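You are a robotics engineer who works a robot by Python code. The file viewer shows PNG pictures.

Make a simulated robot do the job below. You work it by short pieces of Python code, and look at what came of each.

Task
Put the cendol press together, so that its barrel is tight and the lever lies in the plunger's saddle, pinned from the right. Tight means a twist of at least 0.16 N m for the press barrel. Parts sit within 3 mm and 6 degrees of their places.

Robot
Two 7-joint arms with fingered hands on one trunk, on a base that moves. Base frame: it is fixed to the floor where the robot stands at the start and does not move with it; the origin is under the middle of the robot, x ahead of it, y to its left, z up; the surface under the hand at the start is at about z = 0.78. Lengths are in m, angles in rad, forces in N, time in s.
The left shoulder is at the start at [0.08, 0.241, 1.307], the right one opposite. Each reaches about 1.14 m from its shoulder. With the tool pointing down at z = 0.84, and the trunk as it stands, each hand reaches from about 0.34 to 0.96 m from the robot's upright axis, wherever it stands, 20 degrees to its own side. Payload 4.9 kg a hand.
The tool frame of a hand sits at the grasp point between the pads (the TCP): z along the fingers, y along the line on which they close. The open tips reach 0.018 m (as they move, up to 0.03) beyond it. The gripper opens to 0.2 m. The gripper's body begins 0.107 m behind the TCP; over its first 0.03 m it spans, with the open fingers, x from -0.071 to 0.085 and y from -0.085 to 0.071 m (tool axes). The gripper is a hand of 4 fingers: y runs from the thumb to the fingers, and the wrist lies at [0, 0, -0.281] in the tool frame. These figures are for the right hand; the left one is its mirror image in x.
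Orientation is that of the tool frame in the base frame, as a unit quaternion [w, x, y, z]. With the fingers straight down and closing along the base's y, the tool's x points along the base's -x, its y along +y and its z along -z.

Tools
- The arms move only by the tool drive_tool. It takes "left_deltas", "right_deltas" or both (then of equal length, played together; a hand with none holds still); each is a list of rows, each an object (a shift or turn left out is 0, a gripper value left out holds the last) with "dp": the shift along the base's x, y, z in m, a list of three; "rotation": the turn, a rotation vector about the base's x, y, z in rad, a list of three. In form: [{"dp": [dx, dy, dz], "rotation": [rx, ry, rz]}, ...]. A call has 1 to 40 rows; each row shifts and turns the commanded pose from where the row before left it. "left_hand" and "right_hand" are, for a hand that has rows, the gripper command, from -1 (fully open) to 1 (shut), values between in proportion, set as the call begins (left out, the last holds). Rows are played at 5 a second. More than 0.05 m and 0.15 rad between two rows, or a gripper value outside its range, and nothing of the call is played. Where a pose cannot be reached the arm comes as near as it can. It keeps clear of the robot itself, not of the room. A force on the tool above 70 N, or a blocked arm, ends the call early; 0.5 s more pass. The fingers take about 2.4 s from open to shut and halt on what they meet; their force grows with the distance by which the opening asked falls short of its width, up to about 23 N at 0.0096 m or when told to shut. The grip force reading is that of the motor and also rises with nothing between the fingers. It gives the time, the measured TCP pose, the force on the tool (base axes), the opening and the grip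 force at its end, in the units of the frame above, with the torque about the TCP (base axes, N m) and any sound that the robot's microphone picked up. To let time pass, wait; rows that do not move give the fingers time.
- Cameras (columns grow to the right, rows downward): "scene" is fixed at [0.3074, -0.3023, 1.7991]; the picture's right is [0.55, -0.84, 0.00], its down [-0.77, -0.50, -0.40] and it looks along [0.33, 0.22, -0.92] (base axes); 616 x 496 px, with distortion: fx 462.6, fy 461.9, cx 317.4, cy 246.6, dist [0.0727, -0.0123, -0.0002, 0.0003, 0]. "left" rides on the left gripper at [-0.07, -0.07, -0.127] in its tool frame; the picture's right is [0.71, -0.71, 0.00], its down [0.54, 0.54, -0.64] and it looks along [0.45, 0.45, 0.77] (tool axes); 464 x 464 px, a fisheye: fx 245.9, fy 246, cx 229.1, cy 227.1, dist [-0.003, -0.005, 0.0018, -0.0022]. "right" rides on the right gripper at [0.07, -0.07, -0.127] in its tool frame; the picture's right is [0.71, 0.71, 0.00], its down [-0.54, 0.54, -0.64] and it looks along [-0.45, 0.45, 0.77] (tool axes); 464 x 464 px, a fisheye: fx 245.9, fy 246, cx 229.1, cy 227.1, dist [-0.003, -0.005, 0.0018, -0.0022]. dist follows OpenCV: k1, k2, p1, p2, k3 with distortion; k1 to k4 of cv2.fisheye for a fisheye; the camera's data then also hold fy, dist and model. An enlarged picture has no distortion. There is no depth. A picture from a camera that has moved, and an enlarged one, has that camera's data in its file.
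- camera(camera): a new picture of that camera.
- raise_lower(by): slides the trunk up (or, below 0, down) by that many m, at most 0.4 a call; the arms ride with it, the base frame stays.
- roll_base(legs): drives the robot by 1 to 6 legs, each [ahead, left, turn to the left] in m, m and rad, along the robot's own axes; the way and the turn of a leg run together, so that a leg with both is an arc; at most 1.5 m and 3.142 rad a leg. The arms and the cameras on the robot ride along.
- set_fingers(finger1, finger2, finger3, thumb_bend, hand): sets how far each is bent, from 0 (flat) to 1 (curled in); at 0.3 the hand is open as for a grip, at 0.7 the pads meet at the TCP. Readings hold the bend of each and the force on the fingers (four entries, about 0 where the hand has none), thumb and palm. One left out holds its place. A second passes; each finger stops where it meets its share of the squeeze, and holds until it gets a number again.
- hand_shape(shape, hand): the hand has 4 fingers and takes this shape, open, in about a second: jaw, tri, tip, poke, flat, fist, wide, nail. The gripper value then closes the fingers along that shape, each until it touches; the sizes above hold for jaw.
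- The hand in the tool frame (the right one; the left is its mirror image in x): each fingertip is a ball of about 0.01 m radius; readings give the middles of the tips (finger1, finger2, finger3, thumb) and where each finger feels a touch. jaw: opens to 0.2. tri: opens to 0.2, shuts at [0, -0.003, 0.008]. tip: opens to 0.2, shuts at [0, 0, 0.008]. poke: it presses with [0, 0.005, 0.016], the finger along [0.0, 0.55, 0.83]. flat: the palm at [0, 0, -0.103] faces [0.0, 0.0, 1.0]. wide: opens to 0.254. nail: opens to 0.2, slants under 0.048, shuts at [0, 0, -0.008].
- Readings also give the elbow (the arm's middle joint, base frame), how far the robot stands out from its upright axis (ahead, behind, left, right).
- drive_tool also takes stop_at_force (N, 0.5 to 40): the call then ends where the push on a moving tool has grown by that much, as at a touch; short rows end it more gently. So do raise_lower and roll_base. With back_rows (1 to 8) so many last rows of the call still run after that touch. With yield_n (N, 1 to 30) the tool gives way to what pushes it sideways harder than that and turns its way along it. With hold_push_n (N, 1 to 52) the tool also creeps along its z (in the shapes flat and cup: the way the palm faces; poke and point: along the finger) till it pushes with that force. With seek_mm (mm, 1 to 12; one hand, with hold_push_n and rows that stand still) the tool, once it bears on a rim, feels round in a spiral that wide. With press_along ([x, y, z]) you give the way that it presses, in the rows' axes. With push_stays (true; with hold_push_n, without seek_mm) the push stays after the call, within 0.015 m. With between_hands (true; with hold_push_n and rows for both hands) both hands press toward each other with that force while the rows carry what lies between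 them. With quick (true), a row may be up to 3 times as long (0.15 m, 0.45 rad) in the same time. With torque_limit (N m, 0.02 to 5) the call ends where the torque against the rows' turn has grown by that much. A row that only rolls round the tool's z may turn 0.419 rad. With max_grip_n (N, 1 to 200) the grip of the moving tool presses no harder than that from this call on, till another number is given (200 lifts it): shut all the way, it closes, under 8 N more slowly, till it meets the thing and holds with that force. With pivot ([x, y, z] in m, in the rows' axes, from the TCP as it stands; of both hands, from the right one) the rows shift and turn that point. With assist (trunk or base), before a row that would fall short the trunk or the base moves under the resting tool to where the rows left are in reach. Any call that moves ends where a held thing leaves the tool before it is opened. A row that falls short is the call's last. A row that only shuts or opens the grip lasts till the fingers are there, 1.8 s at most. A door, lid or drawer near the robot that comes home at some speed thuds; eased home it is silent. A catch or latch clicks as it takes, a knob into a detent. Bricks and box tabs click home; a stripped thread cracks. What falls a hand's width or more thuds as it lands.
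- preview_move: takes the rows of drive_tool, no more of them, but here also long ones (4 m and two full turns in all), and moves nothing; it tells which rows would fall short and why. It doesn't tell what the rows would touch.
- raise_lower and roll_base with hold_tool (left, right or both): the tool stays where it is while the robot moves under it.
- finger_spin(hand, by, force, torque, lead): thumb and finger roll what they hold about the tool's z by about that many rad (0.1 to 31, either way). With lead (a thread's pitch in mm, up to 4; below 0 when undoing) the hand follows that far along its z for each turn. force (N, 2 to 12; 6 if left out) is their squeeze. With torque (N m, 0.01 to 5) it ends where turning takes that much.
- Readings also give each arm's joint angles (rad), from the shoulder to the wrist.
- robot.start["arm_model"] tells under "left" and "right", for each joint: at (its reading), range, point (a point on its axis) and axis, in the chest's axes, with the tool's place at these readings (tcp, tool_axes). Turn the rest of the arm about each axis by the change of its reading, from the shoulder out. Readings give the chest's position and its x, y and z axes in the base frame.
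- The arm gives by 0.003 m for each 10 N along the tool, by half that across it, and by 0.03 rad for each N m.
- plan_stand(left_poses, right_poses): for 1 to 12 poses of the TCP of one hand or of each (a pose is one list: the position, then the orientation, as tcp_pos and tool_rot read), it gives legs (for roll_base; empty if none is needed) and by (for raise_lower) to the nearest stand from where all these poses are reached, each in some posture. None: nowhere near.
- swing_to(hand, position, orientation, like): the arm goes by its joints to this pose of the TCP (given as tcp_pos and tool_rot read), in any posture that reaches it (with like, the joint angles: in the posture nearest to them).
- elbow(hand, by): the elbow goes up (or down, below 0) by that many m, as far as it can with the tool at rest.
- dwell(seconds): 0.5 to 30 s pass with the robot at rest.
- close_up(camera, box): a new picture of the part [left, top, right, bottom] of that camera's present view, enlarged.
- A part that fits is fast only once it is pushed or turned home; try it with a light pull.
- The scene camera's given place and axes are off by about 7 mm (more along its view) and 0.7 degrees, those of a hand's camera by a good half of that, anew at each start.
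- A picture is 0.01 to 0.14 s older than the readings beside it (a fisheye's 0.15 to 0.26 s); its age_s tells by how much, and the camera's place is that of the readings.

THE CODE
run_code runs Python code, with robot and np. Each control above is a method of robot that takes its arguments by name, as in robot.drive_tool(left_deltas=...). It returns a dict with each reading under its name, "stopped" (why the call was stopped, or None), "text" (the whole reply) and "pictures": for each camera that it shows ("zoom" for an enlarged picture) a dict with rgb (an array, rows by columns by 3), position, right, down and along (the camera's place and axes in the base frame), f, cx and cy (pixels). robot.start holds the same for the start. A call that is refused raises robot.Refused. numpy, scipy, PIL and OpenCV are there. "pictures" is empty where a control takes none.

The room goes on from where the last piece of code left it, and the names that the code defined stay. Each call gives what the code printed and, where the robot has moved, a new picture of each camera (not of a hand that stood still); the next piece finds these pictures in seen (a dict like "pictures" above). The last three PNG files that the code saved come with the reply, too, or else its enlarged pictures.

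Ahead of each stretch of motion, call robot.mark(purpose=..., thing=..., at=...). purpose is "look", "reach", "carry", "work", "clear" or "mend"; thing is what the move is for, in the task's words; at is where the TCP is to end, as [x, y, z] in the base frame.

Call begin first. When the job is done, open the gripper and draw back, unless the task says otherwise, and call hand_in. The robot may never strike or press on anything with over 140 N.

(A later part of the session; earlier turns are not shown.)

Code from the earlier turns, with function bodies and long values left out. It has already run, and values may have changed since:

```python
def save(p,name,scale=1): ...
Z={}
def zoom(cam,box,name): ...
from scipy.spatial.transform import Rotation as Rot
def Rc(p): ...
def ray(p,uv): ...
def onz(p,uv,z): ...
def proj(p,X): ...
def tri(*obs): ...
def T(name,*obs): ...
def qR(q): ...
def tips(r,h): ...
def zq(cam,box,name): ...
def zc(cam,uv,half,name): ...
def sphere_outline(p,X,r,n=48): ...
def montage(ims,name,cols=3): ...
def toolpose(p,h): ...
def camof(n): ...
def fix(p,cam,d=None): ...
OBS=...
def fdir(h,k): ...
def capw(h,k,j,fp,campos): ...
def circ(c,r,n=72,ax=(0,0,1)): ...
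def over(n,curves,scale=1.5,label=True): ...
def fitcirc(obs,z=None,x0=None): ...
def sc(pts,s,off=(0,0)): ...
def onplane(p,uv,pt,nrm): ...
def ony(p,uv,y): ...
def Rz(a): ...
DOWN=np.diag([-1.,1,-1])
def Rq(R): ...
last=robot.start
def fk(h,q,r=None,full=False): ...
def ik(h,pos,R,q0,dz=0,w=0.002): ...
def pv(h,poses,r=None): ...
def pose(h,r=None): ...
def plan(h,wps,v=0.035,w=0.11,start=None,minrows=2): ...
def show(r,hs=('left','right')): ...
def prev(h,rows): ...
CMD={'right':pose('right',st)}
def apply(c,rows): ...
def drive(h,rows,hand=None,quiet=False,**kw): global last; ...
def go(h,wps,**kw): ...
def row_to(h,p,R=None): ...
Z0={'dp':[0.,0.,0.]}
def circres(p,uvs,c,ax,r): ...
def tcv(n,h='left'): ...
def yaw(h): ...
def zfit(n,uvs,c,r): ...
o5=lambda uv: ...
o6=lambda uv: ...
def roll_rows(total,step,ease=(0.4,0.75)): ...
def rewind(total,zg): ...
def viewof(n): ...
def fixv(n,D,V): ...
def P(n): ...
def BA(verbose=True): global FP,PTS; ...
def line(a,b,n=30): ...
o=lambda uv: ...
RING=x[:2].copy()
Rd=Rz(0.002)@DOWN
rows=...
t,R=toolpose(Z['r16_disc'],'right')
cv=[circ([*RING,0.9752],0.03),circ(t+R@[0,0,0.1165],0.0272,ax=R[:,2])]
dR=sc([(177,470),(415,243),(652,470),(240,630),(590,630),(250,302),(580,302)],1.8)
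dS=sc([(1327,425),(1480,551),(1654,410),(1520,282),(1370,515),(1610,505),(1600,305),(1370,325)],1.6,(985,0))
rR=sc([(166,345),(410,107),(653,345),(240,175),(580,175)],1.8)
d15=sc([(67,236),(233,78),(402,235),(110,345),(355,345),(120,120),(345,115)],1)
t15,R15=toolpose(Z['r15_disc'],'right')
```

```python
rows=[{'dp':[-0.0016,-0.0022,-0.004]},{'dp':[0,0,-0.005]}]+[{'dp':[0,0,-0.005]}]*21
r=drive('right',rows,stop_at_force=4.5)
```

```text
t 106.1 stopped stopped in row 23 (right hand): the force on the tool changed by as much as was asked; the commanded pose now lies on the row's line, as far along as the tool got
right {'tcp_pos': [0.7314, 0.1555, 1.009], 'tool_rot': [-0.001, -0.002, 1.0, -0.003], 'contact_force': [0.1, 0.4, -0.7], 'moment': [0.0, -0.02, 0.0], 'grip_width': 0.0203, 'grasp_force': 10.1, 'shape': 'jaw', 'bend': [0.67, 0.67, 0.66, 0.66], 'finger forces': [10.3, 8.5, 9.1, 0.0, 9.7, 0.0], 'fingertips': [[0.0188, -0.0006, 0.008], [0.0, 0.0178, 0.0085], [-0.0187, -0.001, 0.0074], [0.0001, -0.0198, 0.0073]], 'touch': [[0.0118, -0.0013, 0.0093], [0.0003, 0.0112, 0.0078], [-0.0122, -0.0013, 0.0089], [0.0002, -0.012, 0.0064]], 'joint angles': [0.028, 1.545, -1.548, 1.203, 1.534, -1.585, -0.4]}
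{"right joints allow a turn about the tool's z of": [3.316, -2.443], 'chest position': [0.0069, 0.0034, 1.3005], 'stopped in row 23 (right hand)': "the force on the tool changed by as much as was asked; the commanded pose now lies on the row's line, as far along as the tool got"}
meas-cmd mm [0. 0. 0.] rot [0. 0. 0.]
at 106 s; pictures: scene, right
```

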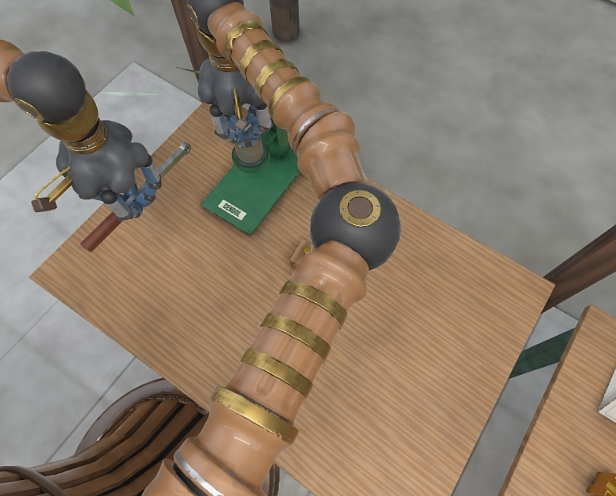

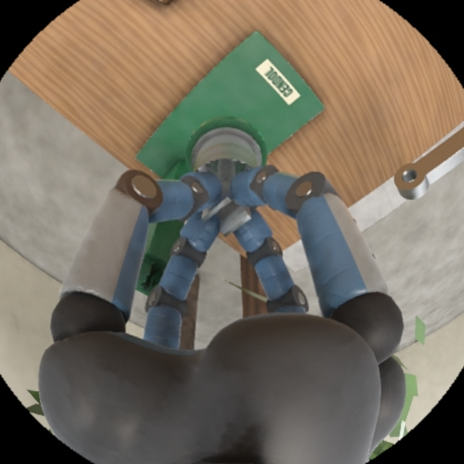

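```python
zc('right',(277,82),34,'r17_label'); zc('right',(415,178),28,'r17_eye')
PIN=PTS['pin'].copy()
Rx90=Rot.from_rotvec([np.pi/2,0,0]).as_matrix()
q0=np.array(last['right_joint angles'])
for psi in [0,-np.pi/4,-np.pi/2,np.pi/2]:
    Rk=Rz(psi)@DOWN; Ri=Rx90@Rk
    q1,e1=ik('right',np.array([PIN[0],PIN[1],0.84]),Rk,q0)
    q=q1
    for s in np.linspace(0,1,8)[1:]:
        q,e=ik('right',np.array([PIN[0],PIN[1],0.92])*(1-s)+s*np.array([0.834,0.05,1.008]),Rot.from_rotvec([s*np.pi/2,0,0]).as_matrix()@Rk,q)
    q2,e2=ik('right',np.array([0.834,0.12,1.008]),Ri,q)
    print(psi,q1,q2,e2,fk('right',q2,full=True)[2][3])
    print(pv('right',[([0.73,0.14,1.06],DOWN),([PIN[0],PIN[1],0.95],Rk),([PIN[0],PIN[1],0.84],Rk),([PIN[0],PIN[1],0.92],Rk),([0.834,0.05,1.008],Ri),([0.834,0.12,1.008],Ri)]))
```

```text
0 [ 0.575   1.3773 -1.8053  1.7921  1.3271 -1.3864 -0.3087] [ 0.267   0.9169 -0.9436  0.8916  2.281  -1.1563 -1.5944] 1.874673697931694e-06 [ 0.4462 -0.3023  1.0485]
every row is in reach
-0.7853981633974483 [ 0.5923  1.2942 -1.7351  1.7923  1.2641 -1.474   0.4518] [ 0.2503  0.8995 -0.8855  0.892   2.2275 -1.1744 -0.7927] 1.8687537980528488e-06 [ 0.4436 -0.2968  1.0436]
every row is in reach
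-1.5707963267948966 [ 0.6078  1.1581 -1.6202  1.7925  1.1582 -1.6117  1.1856] [ 0.2192  0.8725 -0.7863  0.8925  2.1404 -1.2062  0.0172] 1.8456968932158003e-06 [ 0.4397 -0.2871  1.0361]
every row is in reach
1.5707963267948966 [ 0.5474  1.4726 -1.8882  1.792   1.3995 -1.2823 -1.8567] [-0.0864  0.7551 -0.0326  0.9415  1.5708 -1.4497 -3.002 ] 0.007184748639070296 [ 0.4159 -0.2068  1.0036]
right hand would fall short: row 5, 6 (row 5: joint 7 at its end (1 is at the shoulder); short by 0.005 m and 0.035 rad; another posture of the arm reaches the last pose; with assist the robot looks for a place from which the rows are in reach)
at 106 s; pictures: scene, 171_zoom.png, 172_zoom.png
```

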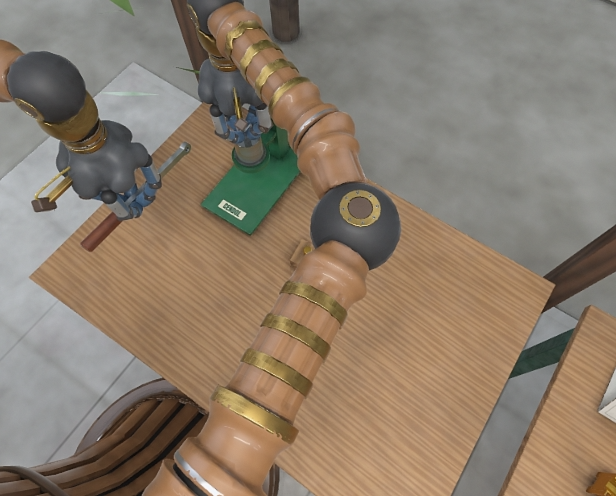

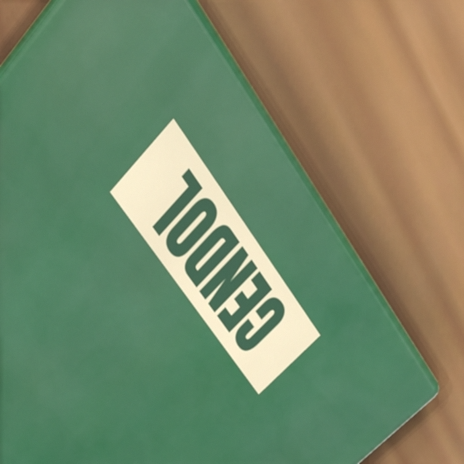

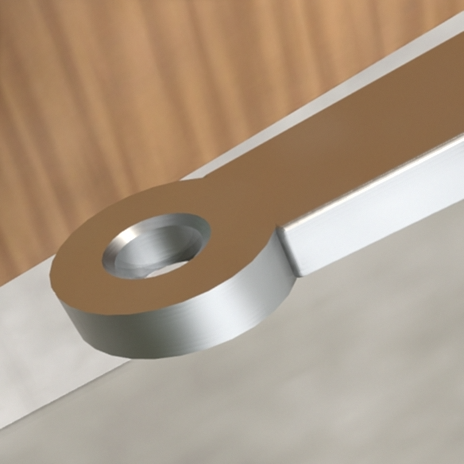

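```python
robot.mark(purpose='clear',thing='plunger',at=[0.732,0.155,1.045])
CMD['right']=(CMD['right'][0],Rd)
rows=[Z0,Z0]+go('right',[([0.732,0.155,1.045],None)],v=0.02,minrows=3)
r=drive('right',rows,hand=0.55,quiet=True); print(r['stopped'],r['right_contact_force'])
if r['stopped'] is None:
    robot.mark(purpose='reach',thing='pin',at=[float(PIN[0]),float(PIN[1]),0.842])
    rows=go('right',[([0.70,0.07,1.04],None),([PIN[0]+0.004,PIN[1]+0.01,0.94],None),([PIN[0],PIN[1],0.875],DOWN)])
    r=drive('right',rows+[Z0,Z0])
    zc('right',(226,185),34,'r18_pin'); zc('scene',(246,130),24,'s18_pl')
    print(toolpose(Z['r18_pin'],'right')[0])
    montage([over('r18_pin',[circ(PIN,0.009)],1.7),over('s18_pl',[circ([*RING,0.9752],0.03)],1.6)],'f.png',2)
```

```text
None [0.4, -0.1, 0.2]
t 112.1 stopped None
right {'tcp_pos': [0.6247, -0.0706, 0.8751], 'tool_rot': [-0.001, -0.002, 1.0, -0.003], 'contact_force': [-0.5, 0.0, 0.2], 'mean force': [-0.16, 0.58, -0.22], 'moment': [0.05, 0.0, -0.02], 'grip_width': 0.0456, 'grasp_force': 0.0, 'shape': 'jaw', 'bend': [0.61, 0.61, 0.61, 0.61], 'finger forces': [0.1, 0.0, 0.1, 0.1, 0.0, 0.0], 'fingertips': [[0.0325, -0.0009, 0.0079], [0.0001, 0.0318, 0.008], [-0.0333, 0.0003, 0.0082], [-0.0002, -0.0319, 0.0077]], 'joint angles': [0.592, 1.381, -1.735, 1.848, 1.339, -1.471, -0.29]}
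{"right joints allow a turn about the tool's z of": [3.491, -2.618], 'chest position': [0.0064, 0.0006, 1.3019]}
meas-cmd mm [-5.678  -2.9466  0.1   ] rot [-0.006  0.002  0.004]
[ 0.6268 -0.0688  0.8753]
at 112 s; pictures: scene, right, f.png
```

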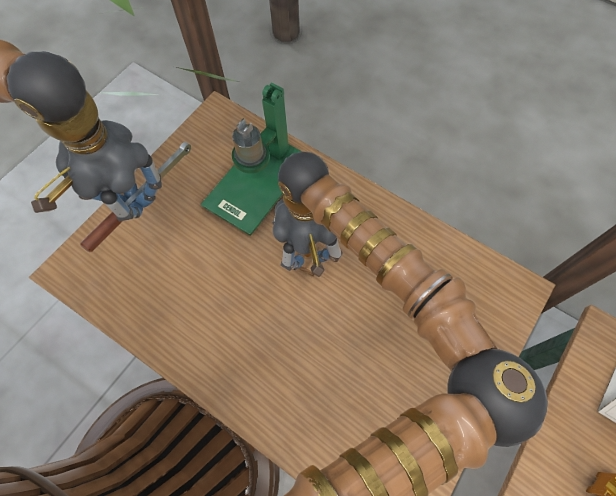

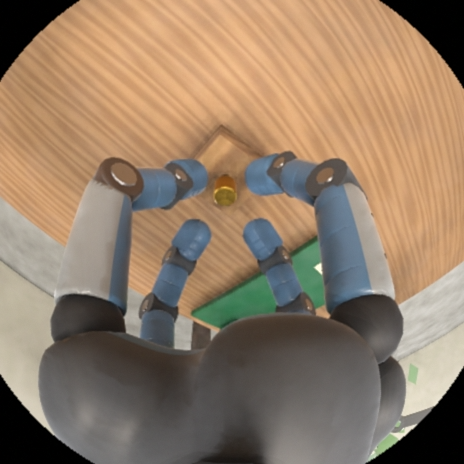

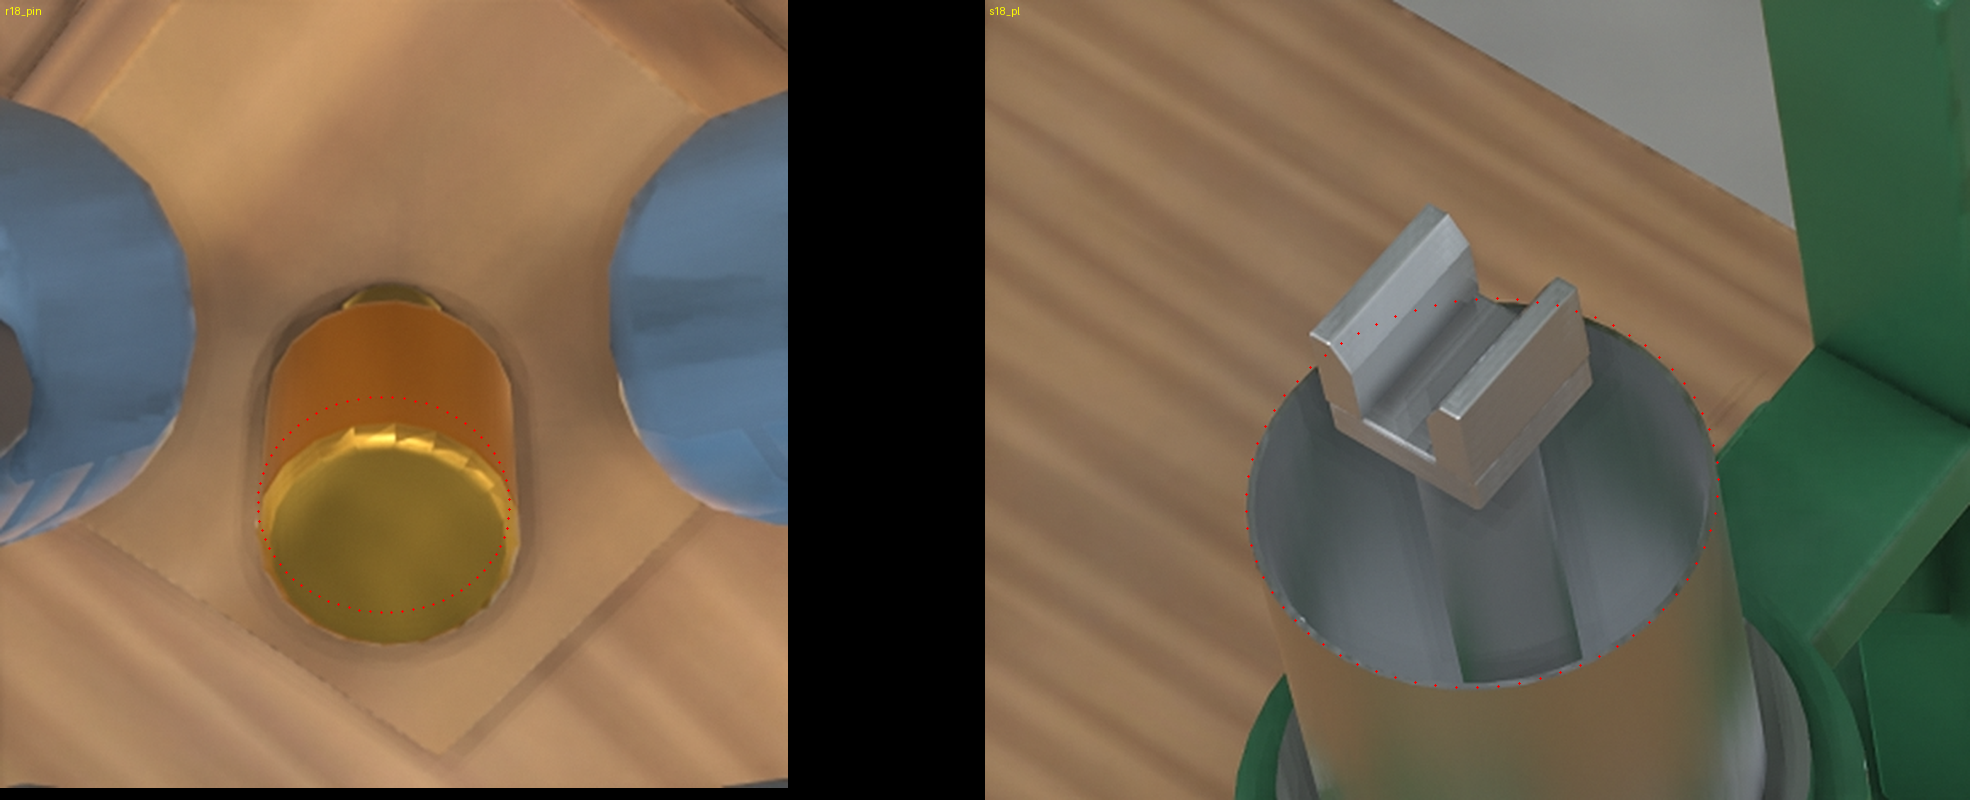

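```python
zc('right',(226,185),34,'r19_pin'); zc('right',(222,140),24,'r19_blk')
print(toolpose(Z['r19_pin'],'right'))
cvb=[circ(PIN,0.009),np.array([PTS[k] for k in['blkA','blkB','blkC','blkD','blkCb']])]
montage([over('r19_pin',cvb,1.7),over('r19_blk',cvb,1.7)],'g.png',2)
```

```text
(array([ 0.6268, -0.0688,  0.8753]), array([[-1.    , -0.0013, -0.001 ],
       [-0.0013,  1.    , -0.0034],
       [ 0.001 , -0.0034, -1.    ]]))
at 112 s; pictures: g.png
```

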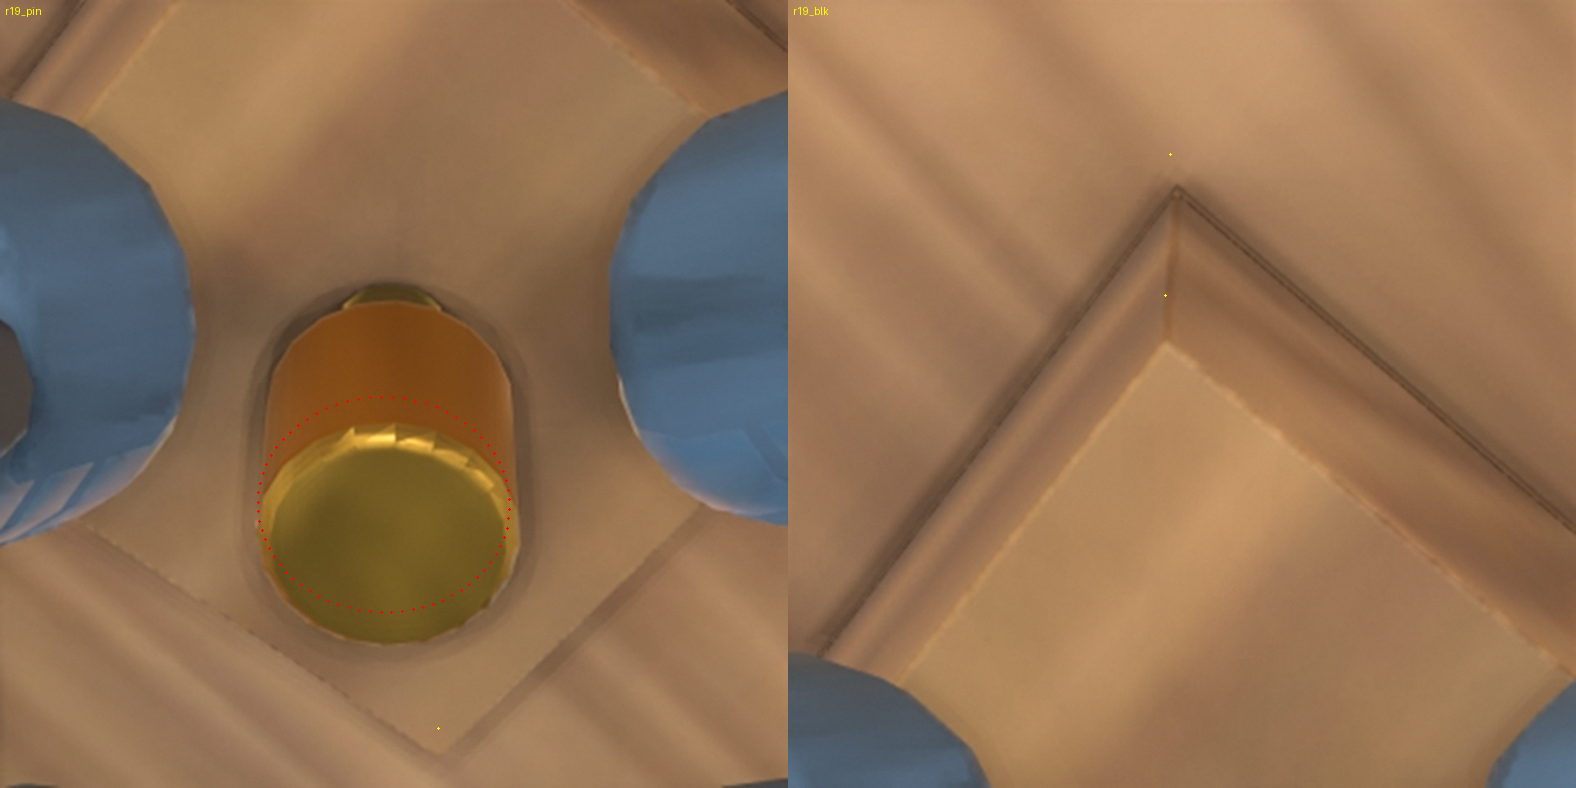

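```python
CMD['right']=(CMD['right'][0]+[0.0012,-0.0024,0],CMD['right'][1])
tg=np.array([PIN[0],PIN[1],0.8432])
r=drive('right',go('right',[(tg+[0.001,-0.001,-0.001],Rot.from_rotvec([0.004,-0.001,-0.002]).as_matrix()@DOWN)],v=0.012)+[Z0,Z0],hand=0.6)
err=pose('right')[0]-tg; print('err',err*1000)
if r['stopped'] is None and np.abs(err).max()<0.004:
    r=drive('right',[{'dp':[float(-0.7*a) for a in err]}]+[Z0]*4,hand=1.0,max_grip_n=14)
```

```text
t 114.0 stopped None
right {'tcp_pos': [0.6299, -0.0705, 0.8422], 'tool_rot': [0.002, 0.002, 1.0, -0.001], 'contact_force': [-1.2, -0.5, 0.4], 'mean force': [0.19, 0.05, 0.05], 'moment': [0.03, -0.01, -0.02], 'grip_width': 0.0407, 'grasp_force': 0.0, 'shape': 'jaw', 'bend': [0.62, 0.62, 0.62, 0.62], 'finger forces': [0.0, 0.1, 0.0, 0.0, 0.0, 0.0], 'fingertips': [[0.029, -0.0002, 0.0077], [-0.0001, 0.0292, 0.008], [-0.0305, 0.001, 0.0086], [0.0005, -0.0294, 0.0081]], 'joint angles': [0.586, 1.34, -1.775, 1.81, 1.288, -1.431, -0.297]}
{"right joints allow a turn about the tool's z of": [3.665, -2.618], 'chest position': [0.0072, 0.0005, 1.3034]}
meas-cmd mm [-1.478  -1.8466  0.    ] rot [-0.006 -0.003 -0.002]
err [-0.478  -2.8466 -1.    ]
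t 115.5 stopped None
right {'tcp_pos': [0.6306, -0.0669, 0.8428], 'tool_rot': [0.002, 0.002, 1.0, -0.001], 'contact_force': [0.4, -0.6, -0.2], 'mean force': [0.01, -0.22, 0.75], 'moment': [-0.02, 0.0, -0.01], 'grip_width': 0.0124, 'grasp_force': 14.0, 'shape': 'jaw', 'bend': [0.67, 0.67, 0.67, 0.68], 'finger forces': [6.7, 7.7, 6.4, 0.0, 9.0, 0.0], 'fingertips': [[0.017, 0.0005, 0.008], [-0.0002, 0.0165, 0.0084], [-0.0164, 0.0009, 0.0086], [0.0, -0.0157, 0.0081]], 'touch': [[0.0097, -0.0007, 0.0076], [0.0013, 0.0101, 0.0081], [-0.009, 0.001, 0.0082], [-0.0012, -0.01, 0.0091]], 'joint angles': [0.579, 1.34, -1.772, 1.806, 1.29, -1.435, -0.295]}
{"right joints allow a turn about the tool's z of": [3.665, -2.618], 'chest position': [0.0072, 0.0005, 1.3034]}
meas-cmd mm [-1.1126 -0.2393 -0.1   ] rot [-0.006 -0.003 -0.002]
at 115 s; pictures: scene, right
```

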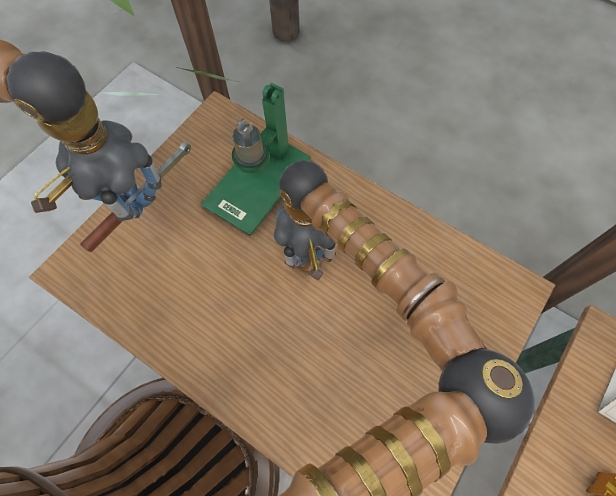

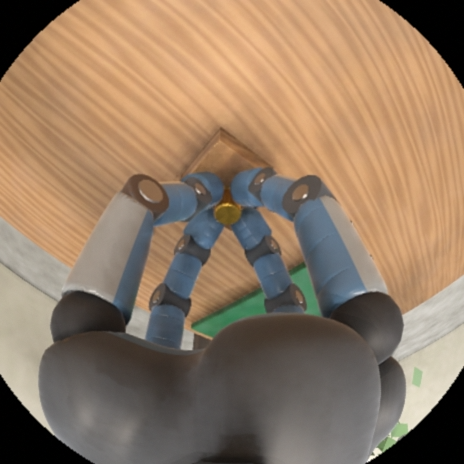

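```python
zc('right',(228,200),30,'r20_pin')
RI=Rz(0.003)@Rx90@DOWN
STB=np.array([0.834,0.05,1.0085])
robot.mark(purpose='carry',thing='pin',at=[float(a) for a in STB])
p0=CMD['right'][0]
rows=[{'dp':[0,0,a]} for a in [0.003,0.007,0.01,0.012,0.014]]
s1=apply(CMD['right'],rows)
rows2=plan('right',[([p0[0]+0.01,p0[1],0.93],None),([0.80,-0.01,1.0],Rot.from_rotvec([np.pi/2*0.8,0,0]).as_matrix()@DOWN),(STB,RI)],start=s1,w=0.12)
print(len(rows+rows2),prev('right',rows+rows2))
r=drive('right',rows+rows2+[Z0]*4)
```

```text
22 every row is in reach
t 121.2 stopped None
right {'tcp_pos': [0.8325, 0.051, 1.0081], 'tool_rot': [-0.002, 0.002, 0.708, 0.706], 'contact_force': [-0.4, -0.5, -0.4], 'mean force': [0.38, -0.14, -0.33], 'moment': [-0.05, -0.03, 0.01], 'grip_width': 0.0124, 'grasp_force': 14.3, 'shape': 'jaw', 'bend': [0.68, 0.67, 0.68, 0.68], 'finger forces': [12.1, 14.0, 12.9, 0.1, 15.1, 0.0], 'fingertips': [[0.0164, 0.0001, 0.0067], [0.0002, 0.0164, 0.0084], [-0.0162, -0.0004, 0.0085], [0.0, -0.0153, 0.0076]], 'touch': [[0.0088, 0.0, 0.0073], [-0.0006, 0.0102, 0.0086], [-0.0089, 0.0002, 0.008], [-0.0012, -0.0076, 0.007]], 'joint angles': [0.379, 0.894, -0.939, 0.955, 2.241, -1.232, -1.555]}
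{"right joints allow a turn about the tool's z of": [4.712, -1.396], 'chest position': [0.0069, 0.0009, 1.302]}
meas-cmd mm [-1.5  1.  -0.4] rot [-0.0028  0.0057 -0.003 ]
at 121 s; pictures: scene, right, 188_zoom.png
```

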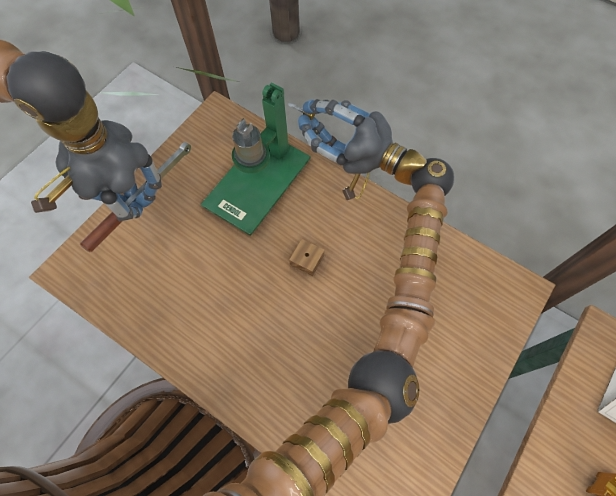

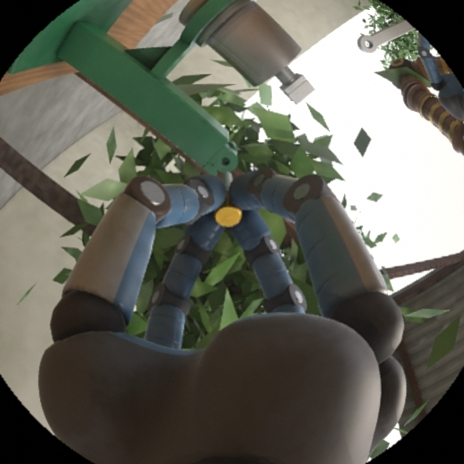

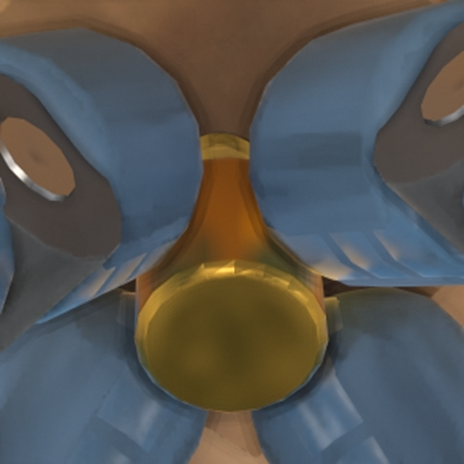

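```python
zc('right',(226,165),24,'r21_clevis'); zc('right',(295,86),24,'r21_saddle'); zc('right',(372,41),20,'r21_eye')
zc('scene',(295,107),16,'s21_pin'); zc('scene',(184,151),12,'s21_eye'); zc('left',(236,315),20,'l21_e'); zc('left',(235,180),25,'l21_h'); zc('left',(233,35),30,'l21_end')
print(toolpose(Z['r21_clevis'],'right')); print(toolpose(Z['l21_e'],'left'))
HOLE=PTS['holeR'].copy()
montage([over('r21_clevis',[circ(HOLE,0.0043,ax=(0,1,0))],1.7),over('r21_saddle',[],1.7),over('r21_eye',[],1.7),over('s21_pin',[],1.5)],'h.png',2)
montage([over('s21_eye',[],1.3),over('l21_e',[],1.3),over('l21_h',[],1.3),over('l21_end',[],1.3)],'i.png',2)
```

```text
(array([0.8325, 0.0517, 1.009 ]), array([[-1.    ,  0.0053, -0.0023],
       [-0.0023,  0.0064,  1.    ],
       [ 0.0053,  1.    , -0.0064]]))
(array([0.471 , 0.2021, 1.0485]), array([[ 0.7103,  0.7039, -0.0015],
       [ 0.7039, -0.7103,  0.0023],
       [ 0.0005, -0.0027, -1.    ]]))
at 121 s; pictures: h.png, i.png
```

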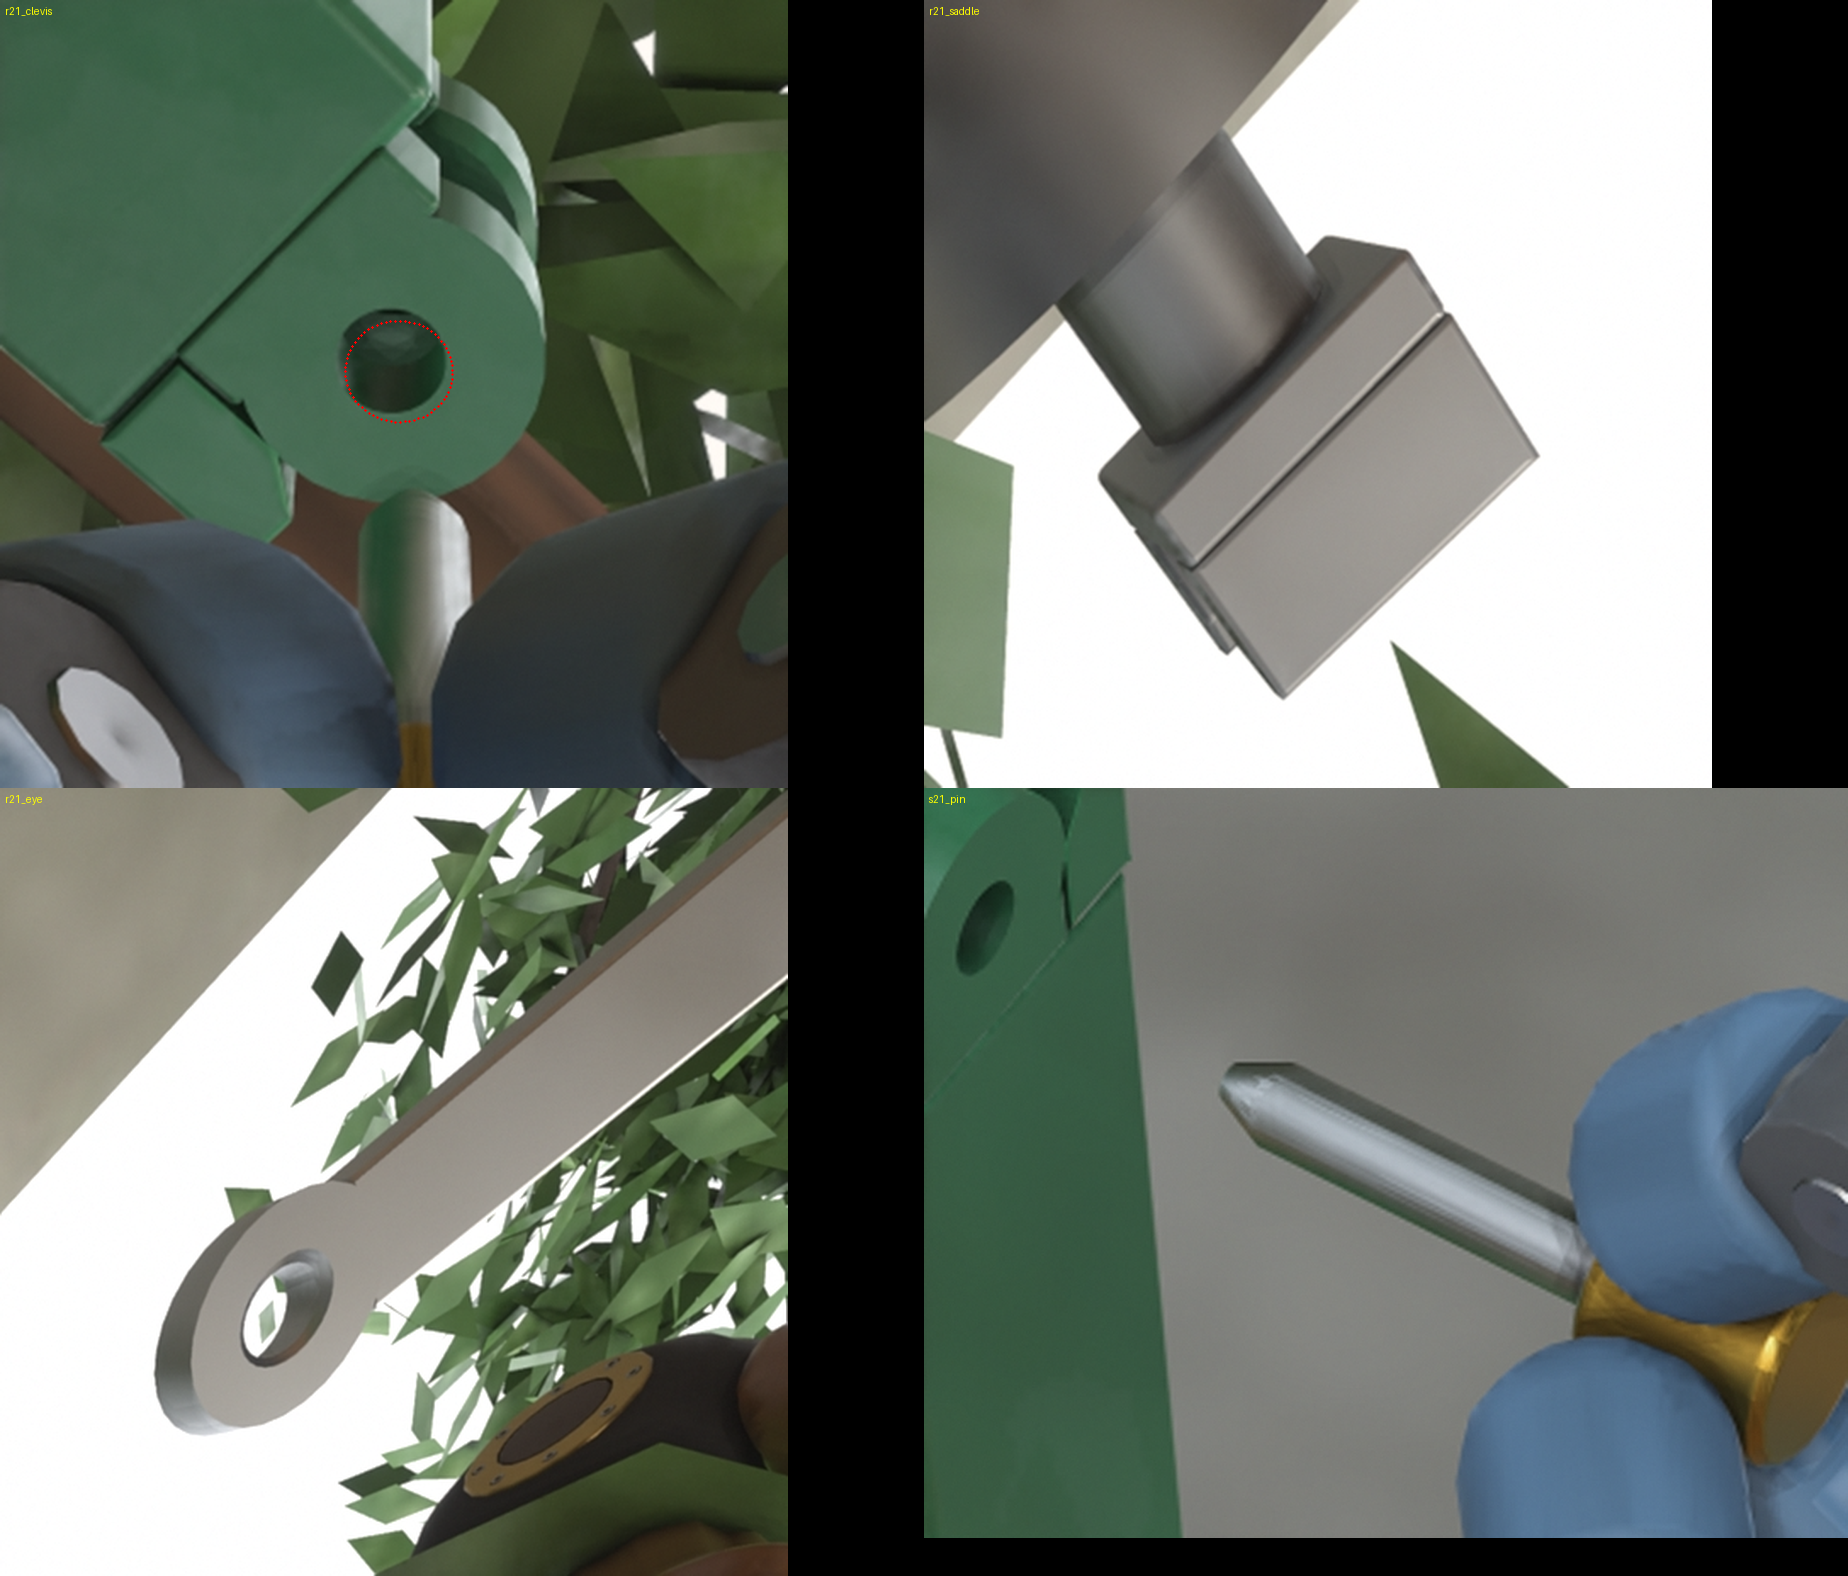

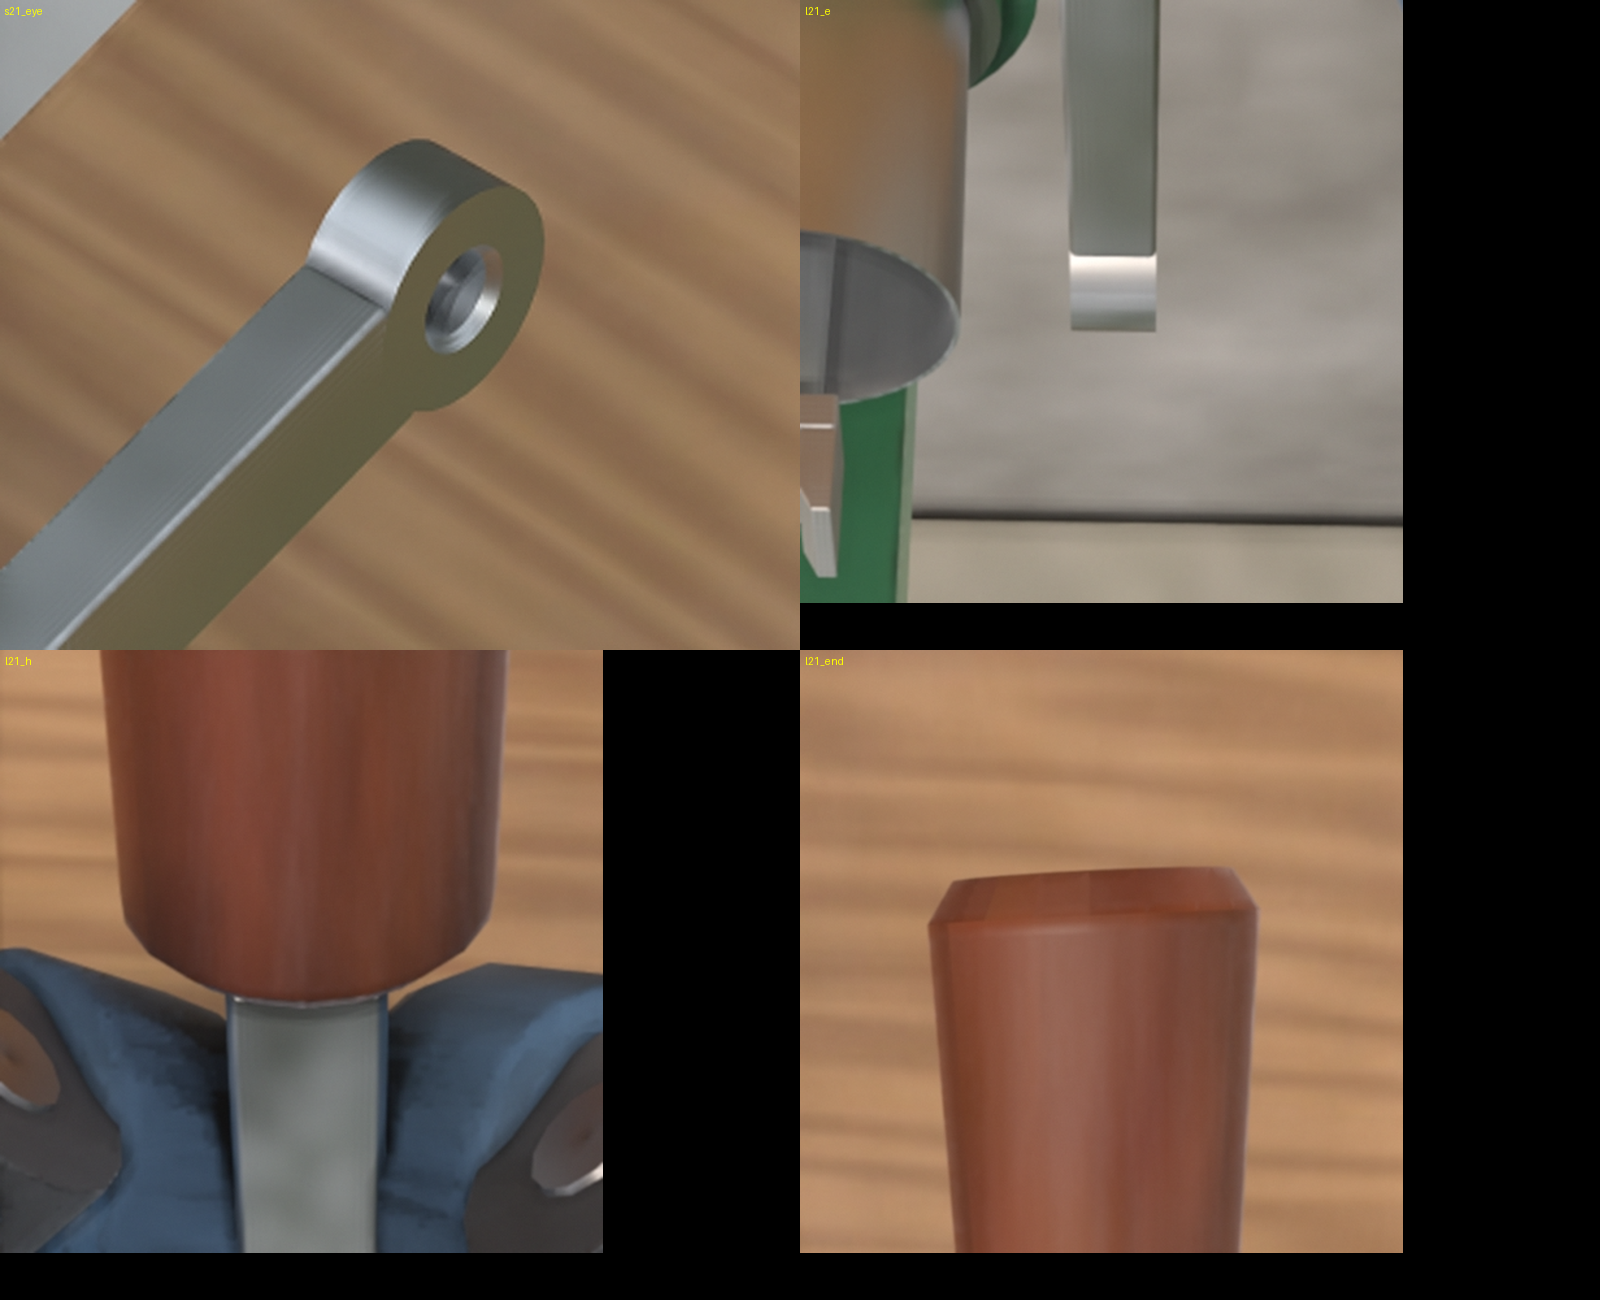

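```python
OBS['holeR'].append(('r21_clevis',sc([(392,361)],1.7)[0]))
OBS['bsRb'].append(('r21_clevis',sc([(102,440)],1.7)[0]))
OBS['sadRn']=[('r21_saddle',sc([(1539,456)],1.7,(924,0))[0]),('s18_pl',sc([(1456,419)],1.6,(985,0))[0])]
OBS['sadRf']=[('r21_saddle',sc([(1283,698)],1.7,(924,0))[0]),('s18_pl',sc([(1577,289)],1.6,(985,0))[0])]
OBS['eyeH']=[('r21_eye',sc([(287,1307)],1.7,(0,788))[0]),('s21_eye',sc([(464,299)],1.3)[0])]
OBS['eyeJR']=[('r21_eye',sc([(376,1299)],1.7,(0,788))[0]),('s21_eye',sc([(389,314)],1.3)[0]),('l21_e',sc([(1070,254)],1.3,(800,0))[0])]
OBS['eyeJL']=[('s21_eye',sc([(308,263)],1.3)[0]),('l21_e',sc([(1157,254)],1.3,(800,0))[0])]
for k,uv in [('labNR',(174,118)),('labFR',(109,192)),('labFL',(258,394)),('labNL',(321,335))]: OBS[k].append(('r17_label',uv))
BA()
```

```text
cost 33.119688234601384 341 186
{'scene': array([-0.0018,  0.0025,  0.0033, -0.0036,  0.0038, -0.0024]), 'left': array([-0.0043, -0.0036,  0.0001, -0.0051, -0.0016, -0.0122]), 'right': array([ 0.0008,  0.0024, -0.0071,  0.    ,  0.0042,  0.0023])}
{'left0': array([ 0.0001, -0.0003, -0.0001,  0.0003,  0.0001, -0.0019]), 'left2': array([ 0.0003, -0.0002, -0.    , -0.0003, -0.0004,  0.0004]), 'left3': array([ 0.0001,  0.    ,  0.0001,  0.0001, -0.0004,  0.0002]), 'left5': array([-0.0003,  0.0003,  0.0002, -0.0001, -0.0005,  0.    ]), 'left6': array([ 0.0005,  0.0003, -0.    , -0.0003,  0.0002,  0.0007]), 'right0': array([ 0.0001,  0.0002, -0.    ,  0.0004, -0.0003,  0.    ]), 'left10': array([ 0.0001, -0.    , -0.    , -0.0001, -0.0003, -0.    ]), 'right14': array([-0.0011, -0.0003, -0.0003, -0.0002,  0.0002,  0.0001]), 'left21': array([ 0.    ,  0.0001,  0.    ,  0.    , -0.0001,  0.0001]), 'right17': array([-0.0003, -0.0002, -0.    , -0.0005,  0.0007,  0.0003]), 'right21': array([ 0.0001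, -0.0001,  0.0001,  0.0002, -0.0001, -0.0001])}
[[ 0.1067  0.0102 -0.0182]
 [ 0.093   0.011  -0.0573]
 [ 0.093   0.0116 -0.0573]]
blkA [ 0.657  -0.0351  0.8129] [0.4398 0.4439 0.8638]
blkB [ 0.6626 -0.0943  0.8129] [0.4351 0.4246 0.8429]
blkC [ 0.6031 -0.1003  0.8131] [0.5223 0.4709 0.8812]
blkD [ 0.5981 -0.0406  0.8129] [0.4937 0.4708 0.8456]
blkCb [ 0.6039 -0.1002  0.7793] [0.6559 0.5404 1.2332]
pin [ 0.6304 -0.0676  0.8425] [0.4049 0.3992 0.8369]
labFL [0.6454 0.1902 0.7949] [0.3672 0.391  1.0594]
labFR [0.6457 0.1201 0.7949] [0.3638 0.3655 1.0444]
labNR [0.6236 0.1201 0.7949] [0.3682 0.3667 1.0422]
labNL [0.6233 0.1902 0.7949] [0.3703 0.3895 1.0324]
tabNL [0.251  0.4375 0.7786] [0.7383 1.1691 1.5251]
bsRtf [0.8542 0.139  1.0142] [0.4866 0.4158 0.9313]
bsLtf [0.8543 0.1698 1.0144] [0.4499 0.4559 0.8832]
holeR [0.834  0.1399 1.0082] [0.3954 0.4186 0.6244]
plLn [ 0.7214 -0.4315  0.9104] [0.8211 0.5446 1.7176]
plLf [ 0.7455 -0.4285  0.9097] [0.9261 0.543  1.7112]
plRn [ 0.7244 -0.4539  0.9097] [0.895  0.4865 1.9021]
jL [ 0.3933 -0.1869  0.7994] [0.5373 0.4433 1.3401]
jR [ 0.3913 -0.1959  0.7991] [0.5431 0.4497 1.3434]
bh1 [ 0.442  -0.0686  0.7827] [0.5857 1.1575 3.4521]
bh2 [ 0.4321 -0.0643  0.7817] [0.5436 1.0949 3.177 ]
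bh3 [ 0.4216 -0.0667  0.7824] [0.5192 1.0337 3.0218]
bsRb [0.8555 0.1401 0.9961] [0.4719 0.4464 0.6036]
plRf [ 0.7482 -0.4511  0.9096] [1.3988 0.8022 2.6783]
flR [ 0.7236 -0.4484  0.8976] [0.8757 0.4961 1.9015]
flL [ 0.7224 -0.4369  0.8972] [0.8311 0.511  1.784 ]
sadRn [0.7217 0.1436 1.0129] [0.3992 0.5373 0.6995]
sadRf [0.7455 0.1429 1.0127] [0.3932 0.54   0.6807]
eyeH [0.6161 0.2028 1.0269] [0.4716 0.5502 0.815 ]
eyeJR [0.6075 0.2023 1.0348] [0.4791 0.4111 0.8009]
eyeJL [0.6079 0.2124 1.0346] [0.6484 0.486  0.9474]
  big ('blkA', 'r_pin') [0.6555 2.0765]
  big ('blkC', 'l_pin') [-0.7468  1.9222]
  big ('bsRtf', 'l6_clevis') [-0.8497 -1.9841]
at 121 s; pictures: none, as the robot has not moved
```

```python
Jc=(PTS['eyeJR']+PTS['eyeJL'])/2
o_,d_=ray(P('l21_h'),sc([(307,1003)],1.3,(0,650))[0])
from scipy.optimize import brentq
s_=brentq(lambda s:np.linalg.norm(o_+s*d_-Jc)-0.1696,0.1,0.19); Hc=o_+s_*d_
u=(Jc-Hc)/np.linalg.norm(Jc-Hc); print('H',Hc,'dir',u,'pitch',np.degrees(np.arcsin(u[2])),'yaw',np.degrees(np.arctan2(u[1],u[0])))
nl=np.cross([0,0,1],u);nl/=np.linalg.norm(nl)
for n,a,b,s,off in [('r21_eye',(376,1299),(788,977),1.7,(0,788)),('r21_eye',(352,1184),(788,812),1.7,(0,788)),('s21_eye',(389,314),(62,650),1.3,(0,0)),('s21_eye',(414,411),(188,648),1.3,(0,0))]:
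    A,B=[onplane(P(n),sc([q],s,off)[0],Jc-0.005*nl,nl) for q in(a,b)]; v=(A-B)/np.linalg.norm(A-B); print(n,A,B,np.degrees(np.arcsin(v[2])))
tL,RL=toolpose(Z['l21_e'],'left')
```

```text
H [0.4393 0.2013 1.0539] dir [ 0.9929  0.0358 -0.1135] pitch -6.516228930585384 yaw 2.06625465570017
r21_eye [0.6074 0.2023 1.0347] [0.5634 0.2007 1.0404] -7.381244002364934
r21_eye [0.6065 0.2023 1.0208] [0.5613 0.2007 1.0252] -5.554809536755768
s21_eye [0.6076 0.2023 1.0348] [0.5605 0.2006 1.0396] -5.800853384107971
s21_eye [0.6057 0.2023 1.0212] [0.5724 0.2011 1.0243] -5.263547031499195
at 121 s; pictures: none, as the robot has not moved
```

```python
pit=np.radians(-5.7); yw=np.radians(2.07)
u=np.array([np.cos(pit)*np.cos(yw),np.cos(pit)*np.sin(yw),np.sin(pit)]); nl=np.array([-np.sin(yw),np.cos(yw),0])
E=PTS['eyeH']+0.005*nl
RLev=np.c_[u,nl,np.cross(u,nl)]
Et=RL.T@(E-tL); RLt=RL.T@RLev
ET=np.array([0.834,0.1551,1.0082]); Rtgt=Rz(0.003)@RLt.T
def ltcp(e): return np.array(e)-Rtgt@Et
print(Et,ltcp(ET),Rot.from_matrix(Rtgt@CMD['left'][1].T).as_rotvec())
rows=go('left',[(ltcp([0.72,0.165,1.052]),Rtgt),(ltcp([0.815,0.155,1.046]),None),(ltcp(ET+[0,0,0.028]),None)],v=0.028)
print(len(rows),prev('left',rows),prev('left',rows+[{'dp':[0,0,-0.03]}]))
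```

```text
[0.1069 0.0981 0.0215] [0.6876 0.1543 1.0154] [ 0.0045 -0.098  -0.0375]
11 every row is in reach every row is in reach
at 121 s; pictures: scene
```

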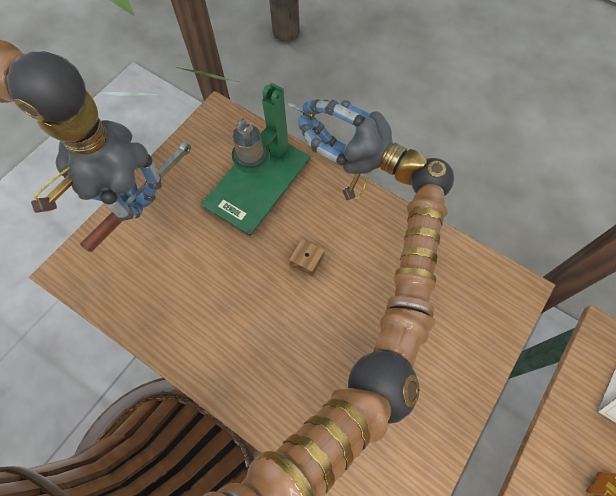

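```python
robot.mark(purpose='carry',thing='lever',at=[float(a) for a in ltcp(ET)])
r=drive('left',rows+[Z0]*4)
def leverviews(k):
    t,R=pose('left'); e=t+R@Et
    zc('right',proj(seen['right'],(e+ET)/2)[0]+[-5,-5],32,f'r{k}_eye'); zc('right',(295,92),32,f'r{k}_sad'); zc('scene',(270,92),22,f's{k}_eye'); zc('left',(234,295),36,f'l{k}_e')
    t,R=toolpose(Z[f'l{k}_e'],'left'); e=t+R@Et; print('eye by model',e,'dir',(R@RLt)[:,0])
    cv=[circ(e-[0,0.005,0],0.012,ax=(0,1,0)),circ(e-[0,0.005,0],0.005,ax=(0,1,0),n=24),circ(PTS['holeR'],0.0043,ax=(0,1,0),n=24)]
    montage([over(f'r{k}_eye',cv,1.7),over(f'r{k}_sad',[],1.7),over(f's{k}_eye',cv,1.5),over(f'l{k}_e',[],1.7)],f'lev{k}.png',2)
leverviews(22)
```

```text
t 125.4 stopped None
left {'tcp_pos': [0.6879, 0.1557, 1.0424], 'tool_rot': [0.015, 0.931, 0.363, 0.045], 'contact_force': [-0.7, -0.3, -2.3], 'mean force': [0.05, 0.01, -2.54], 'moment': [0.0, 0.15, 0.03], 'grip_width': 0.0177, 'grasp_force': 22.8, 'shape': 'jaw', 'bend': [0.69, 0.7, 0.7, 0.66], 'finger forces': [28.0, 28.2, 25.7, 0.0, 25.7, 0.1], 'fingertips': [[-0.0149, 0.0016, 0.006], [-0.0022, 0.0136, 0.0074], [0.0133, -0.0027, 0.0063], [-0.0004, -0.016, 0.0057]], 'touch': [[-0.009, -0.0018, 0.0055], [0.001, 0.0085, 0.0077], [0.0091, 0.001, 0.0064], [-0.0036, -0.0113, 0.0062]], 'joint angles': [0.731, 1.56, -1.511, 1.862, 1.485, -1.593, 0.3]}
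{"left joints allow a turn about the tool's z of": [3.142, -2.793], 'chest position': [0.0078, 0.0005, 1.3022]}
meas-cmd mm [ 0.346   1.4345 -0.9777] rot [ 0.0025  0.0033 -0.0042]
eye by model [0.8337 0.1547 1.0326] dir [ 1.     -0.0025 -0.0033]
at 125 s; pictures: scene, left, lev22.png
```

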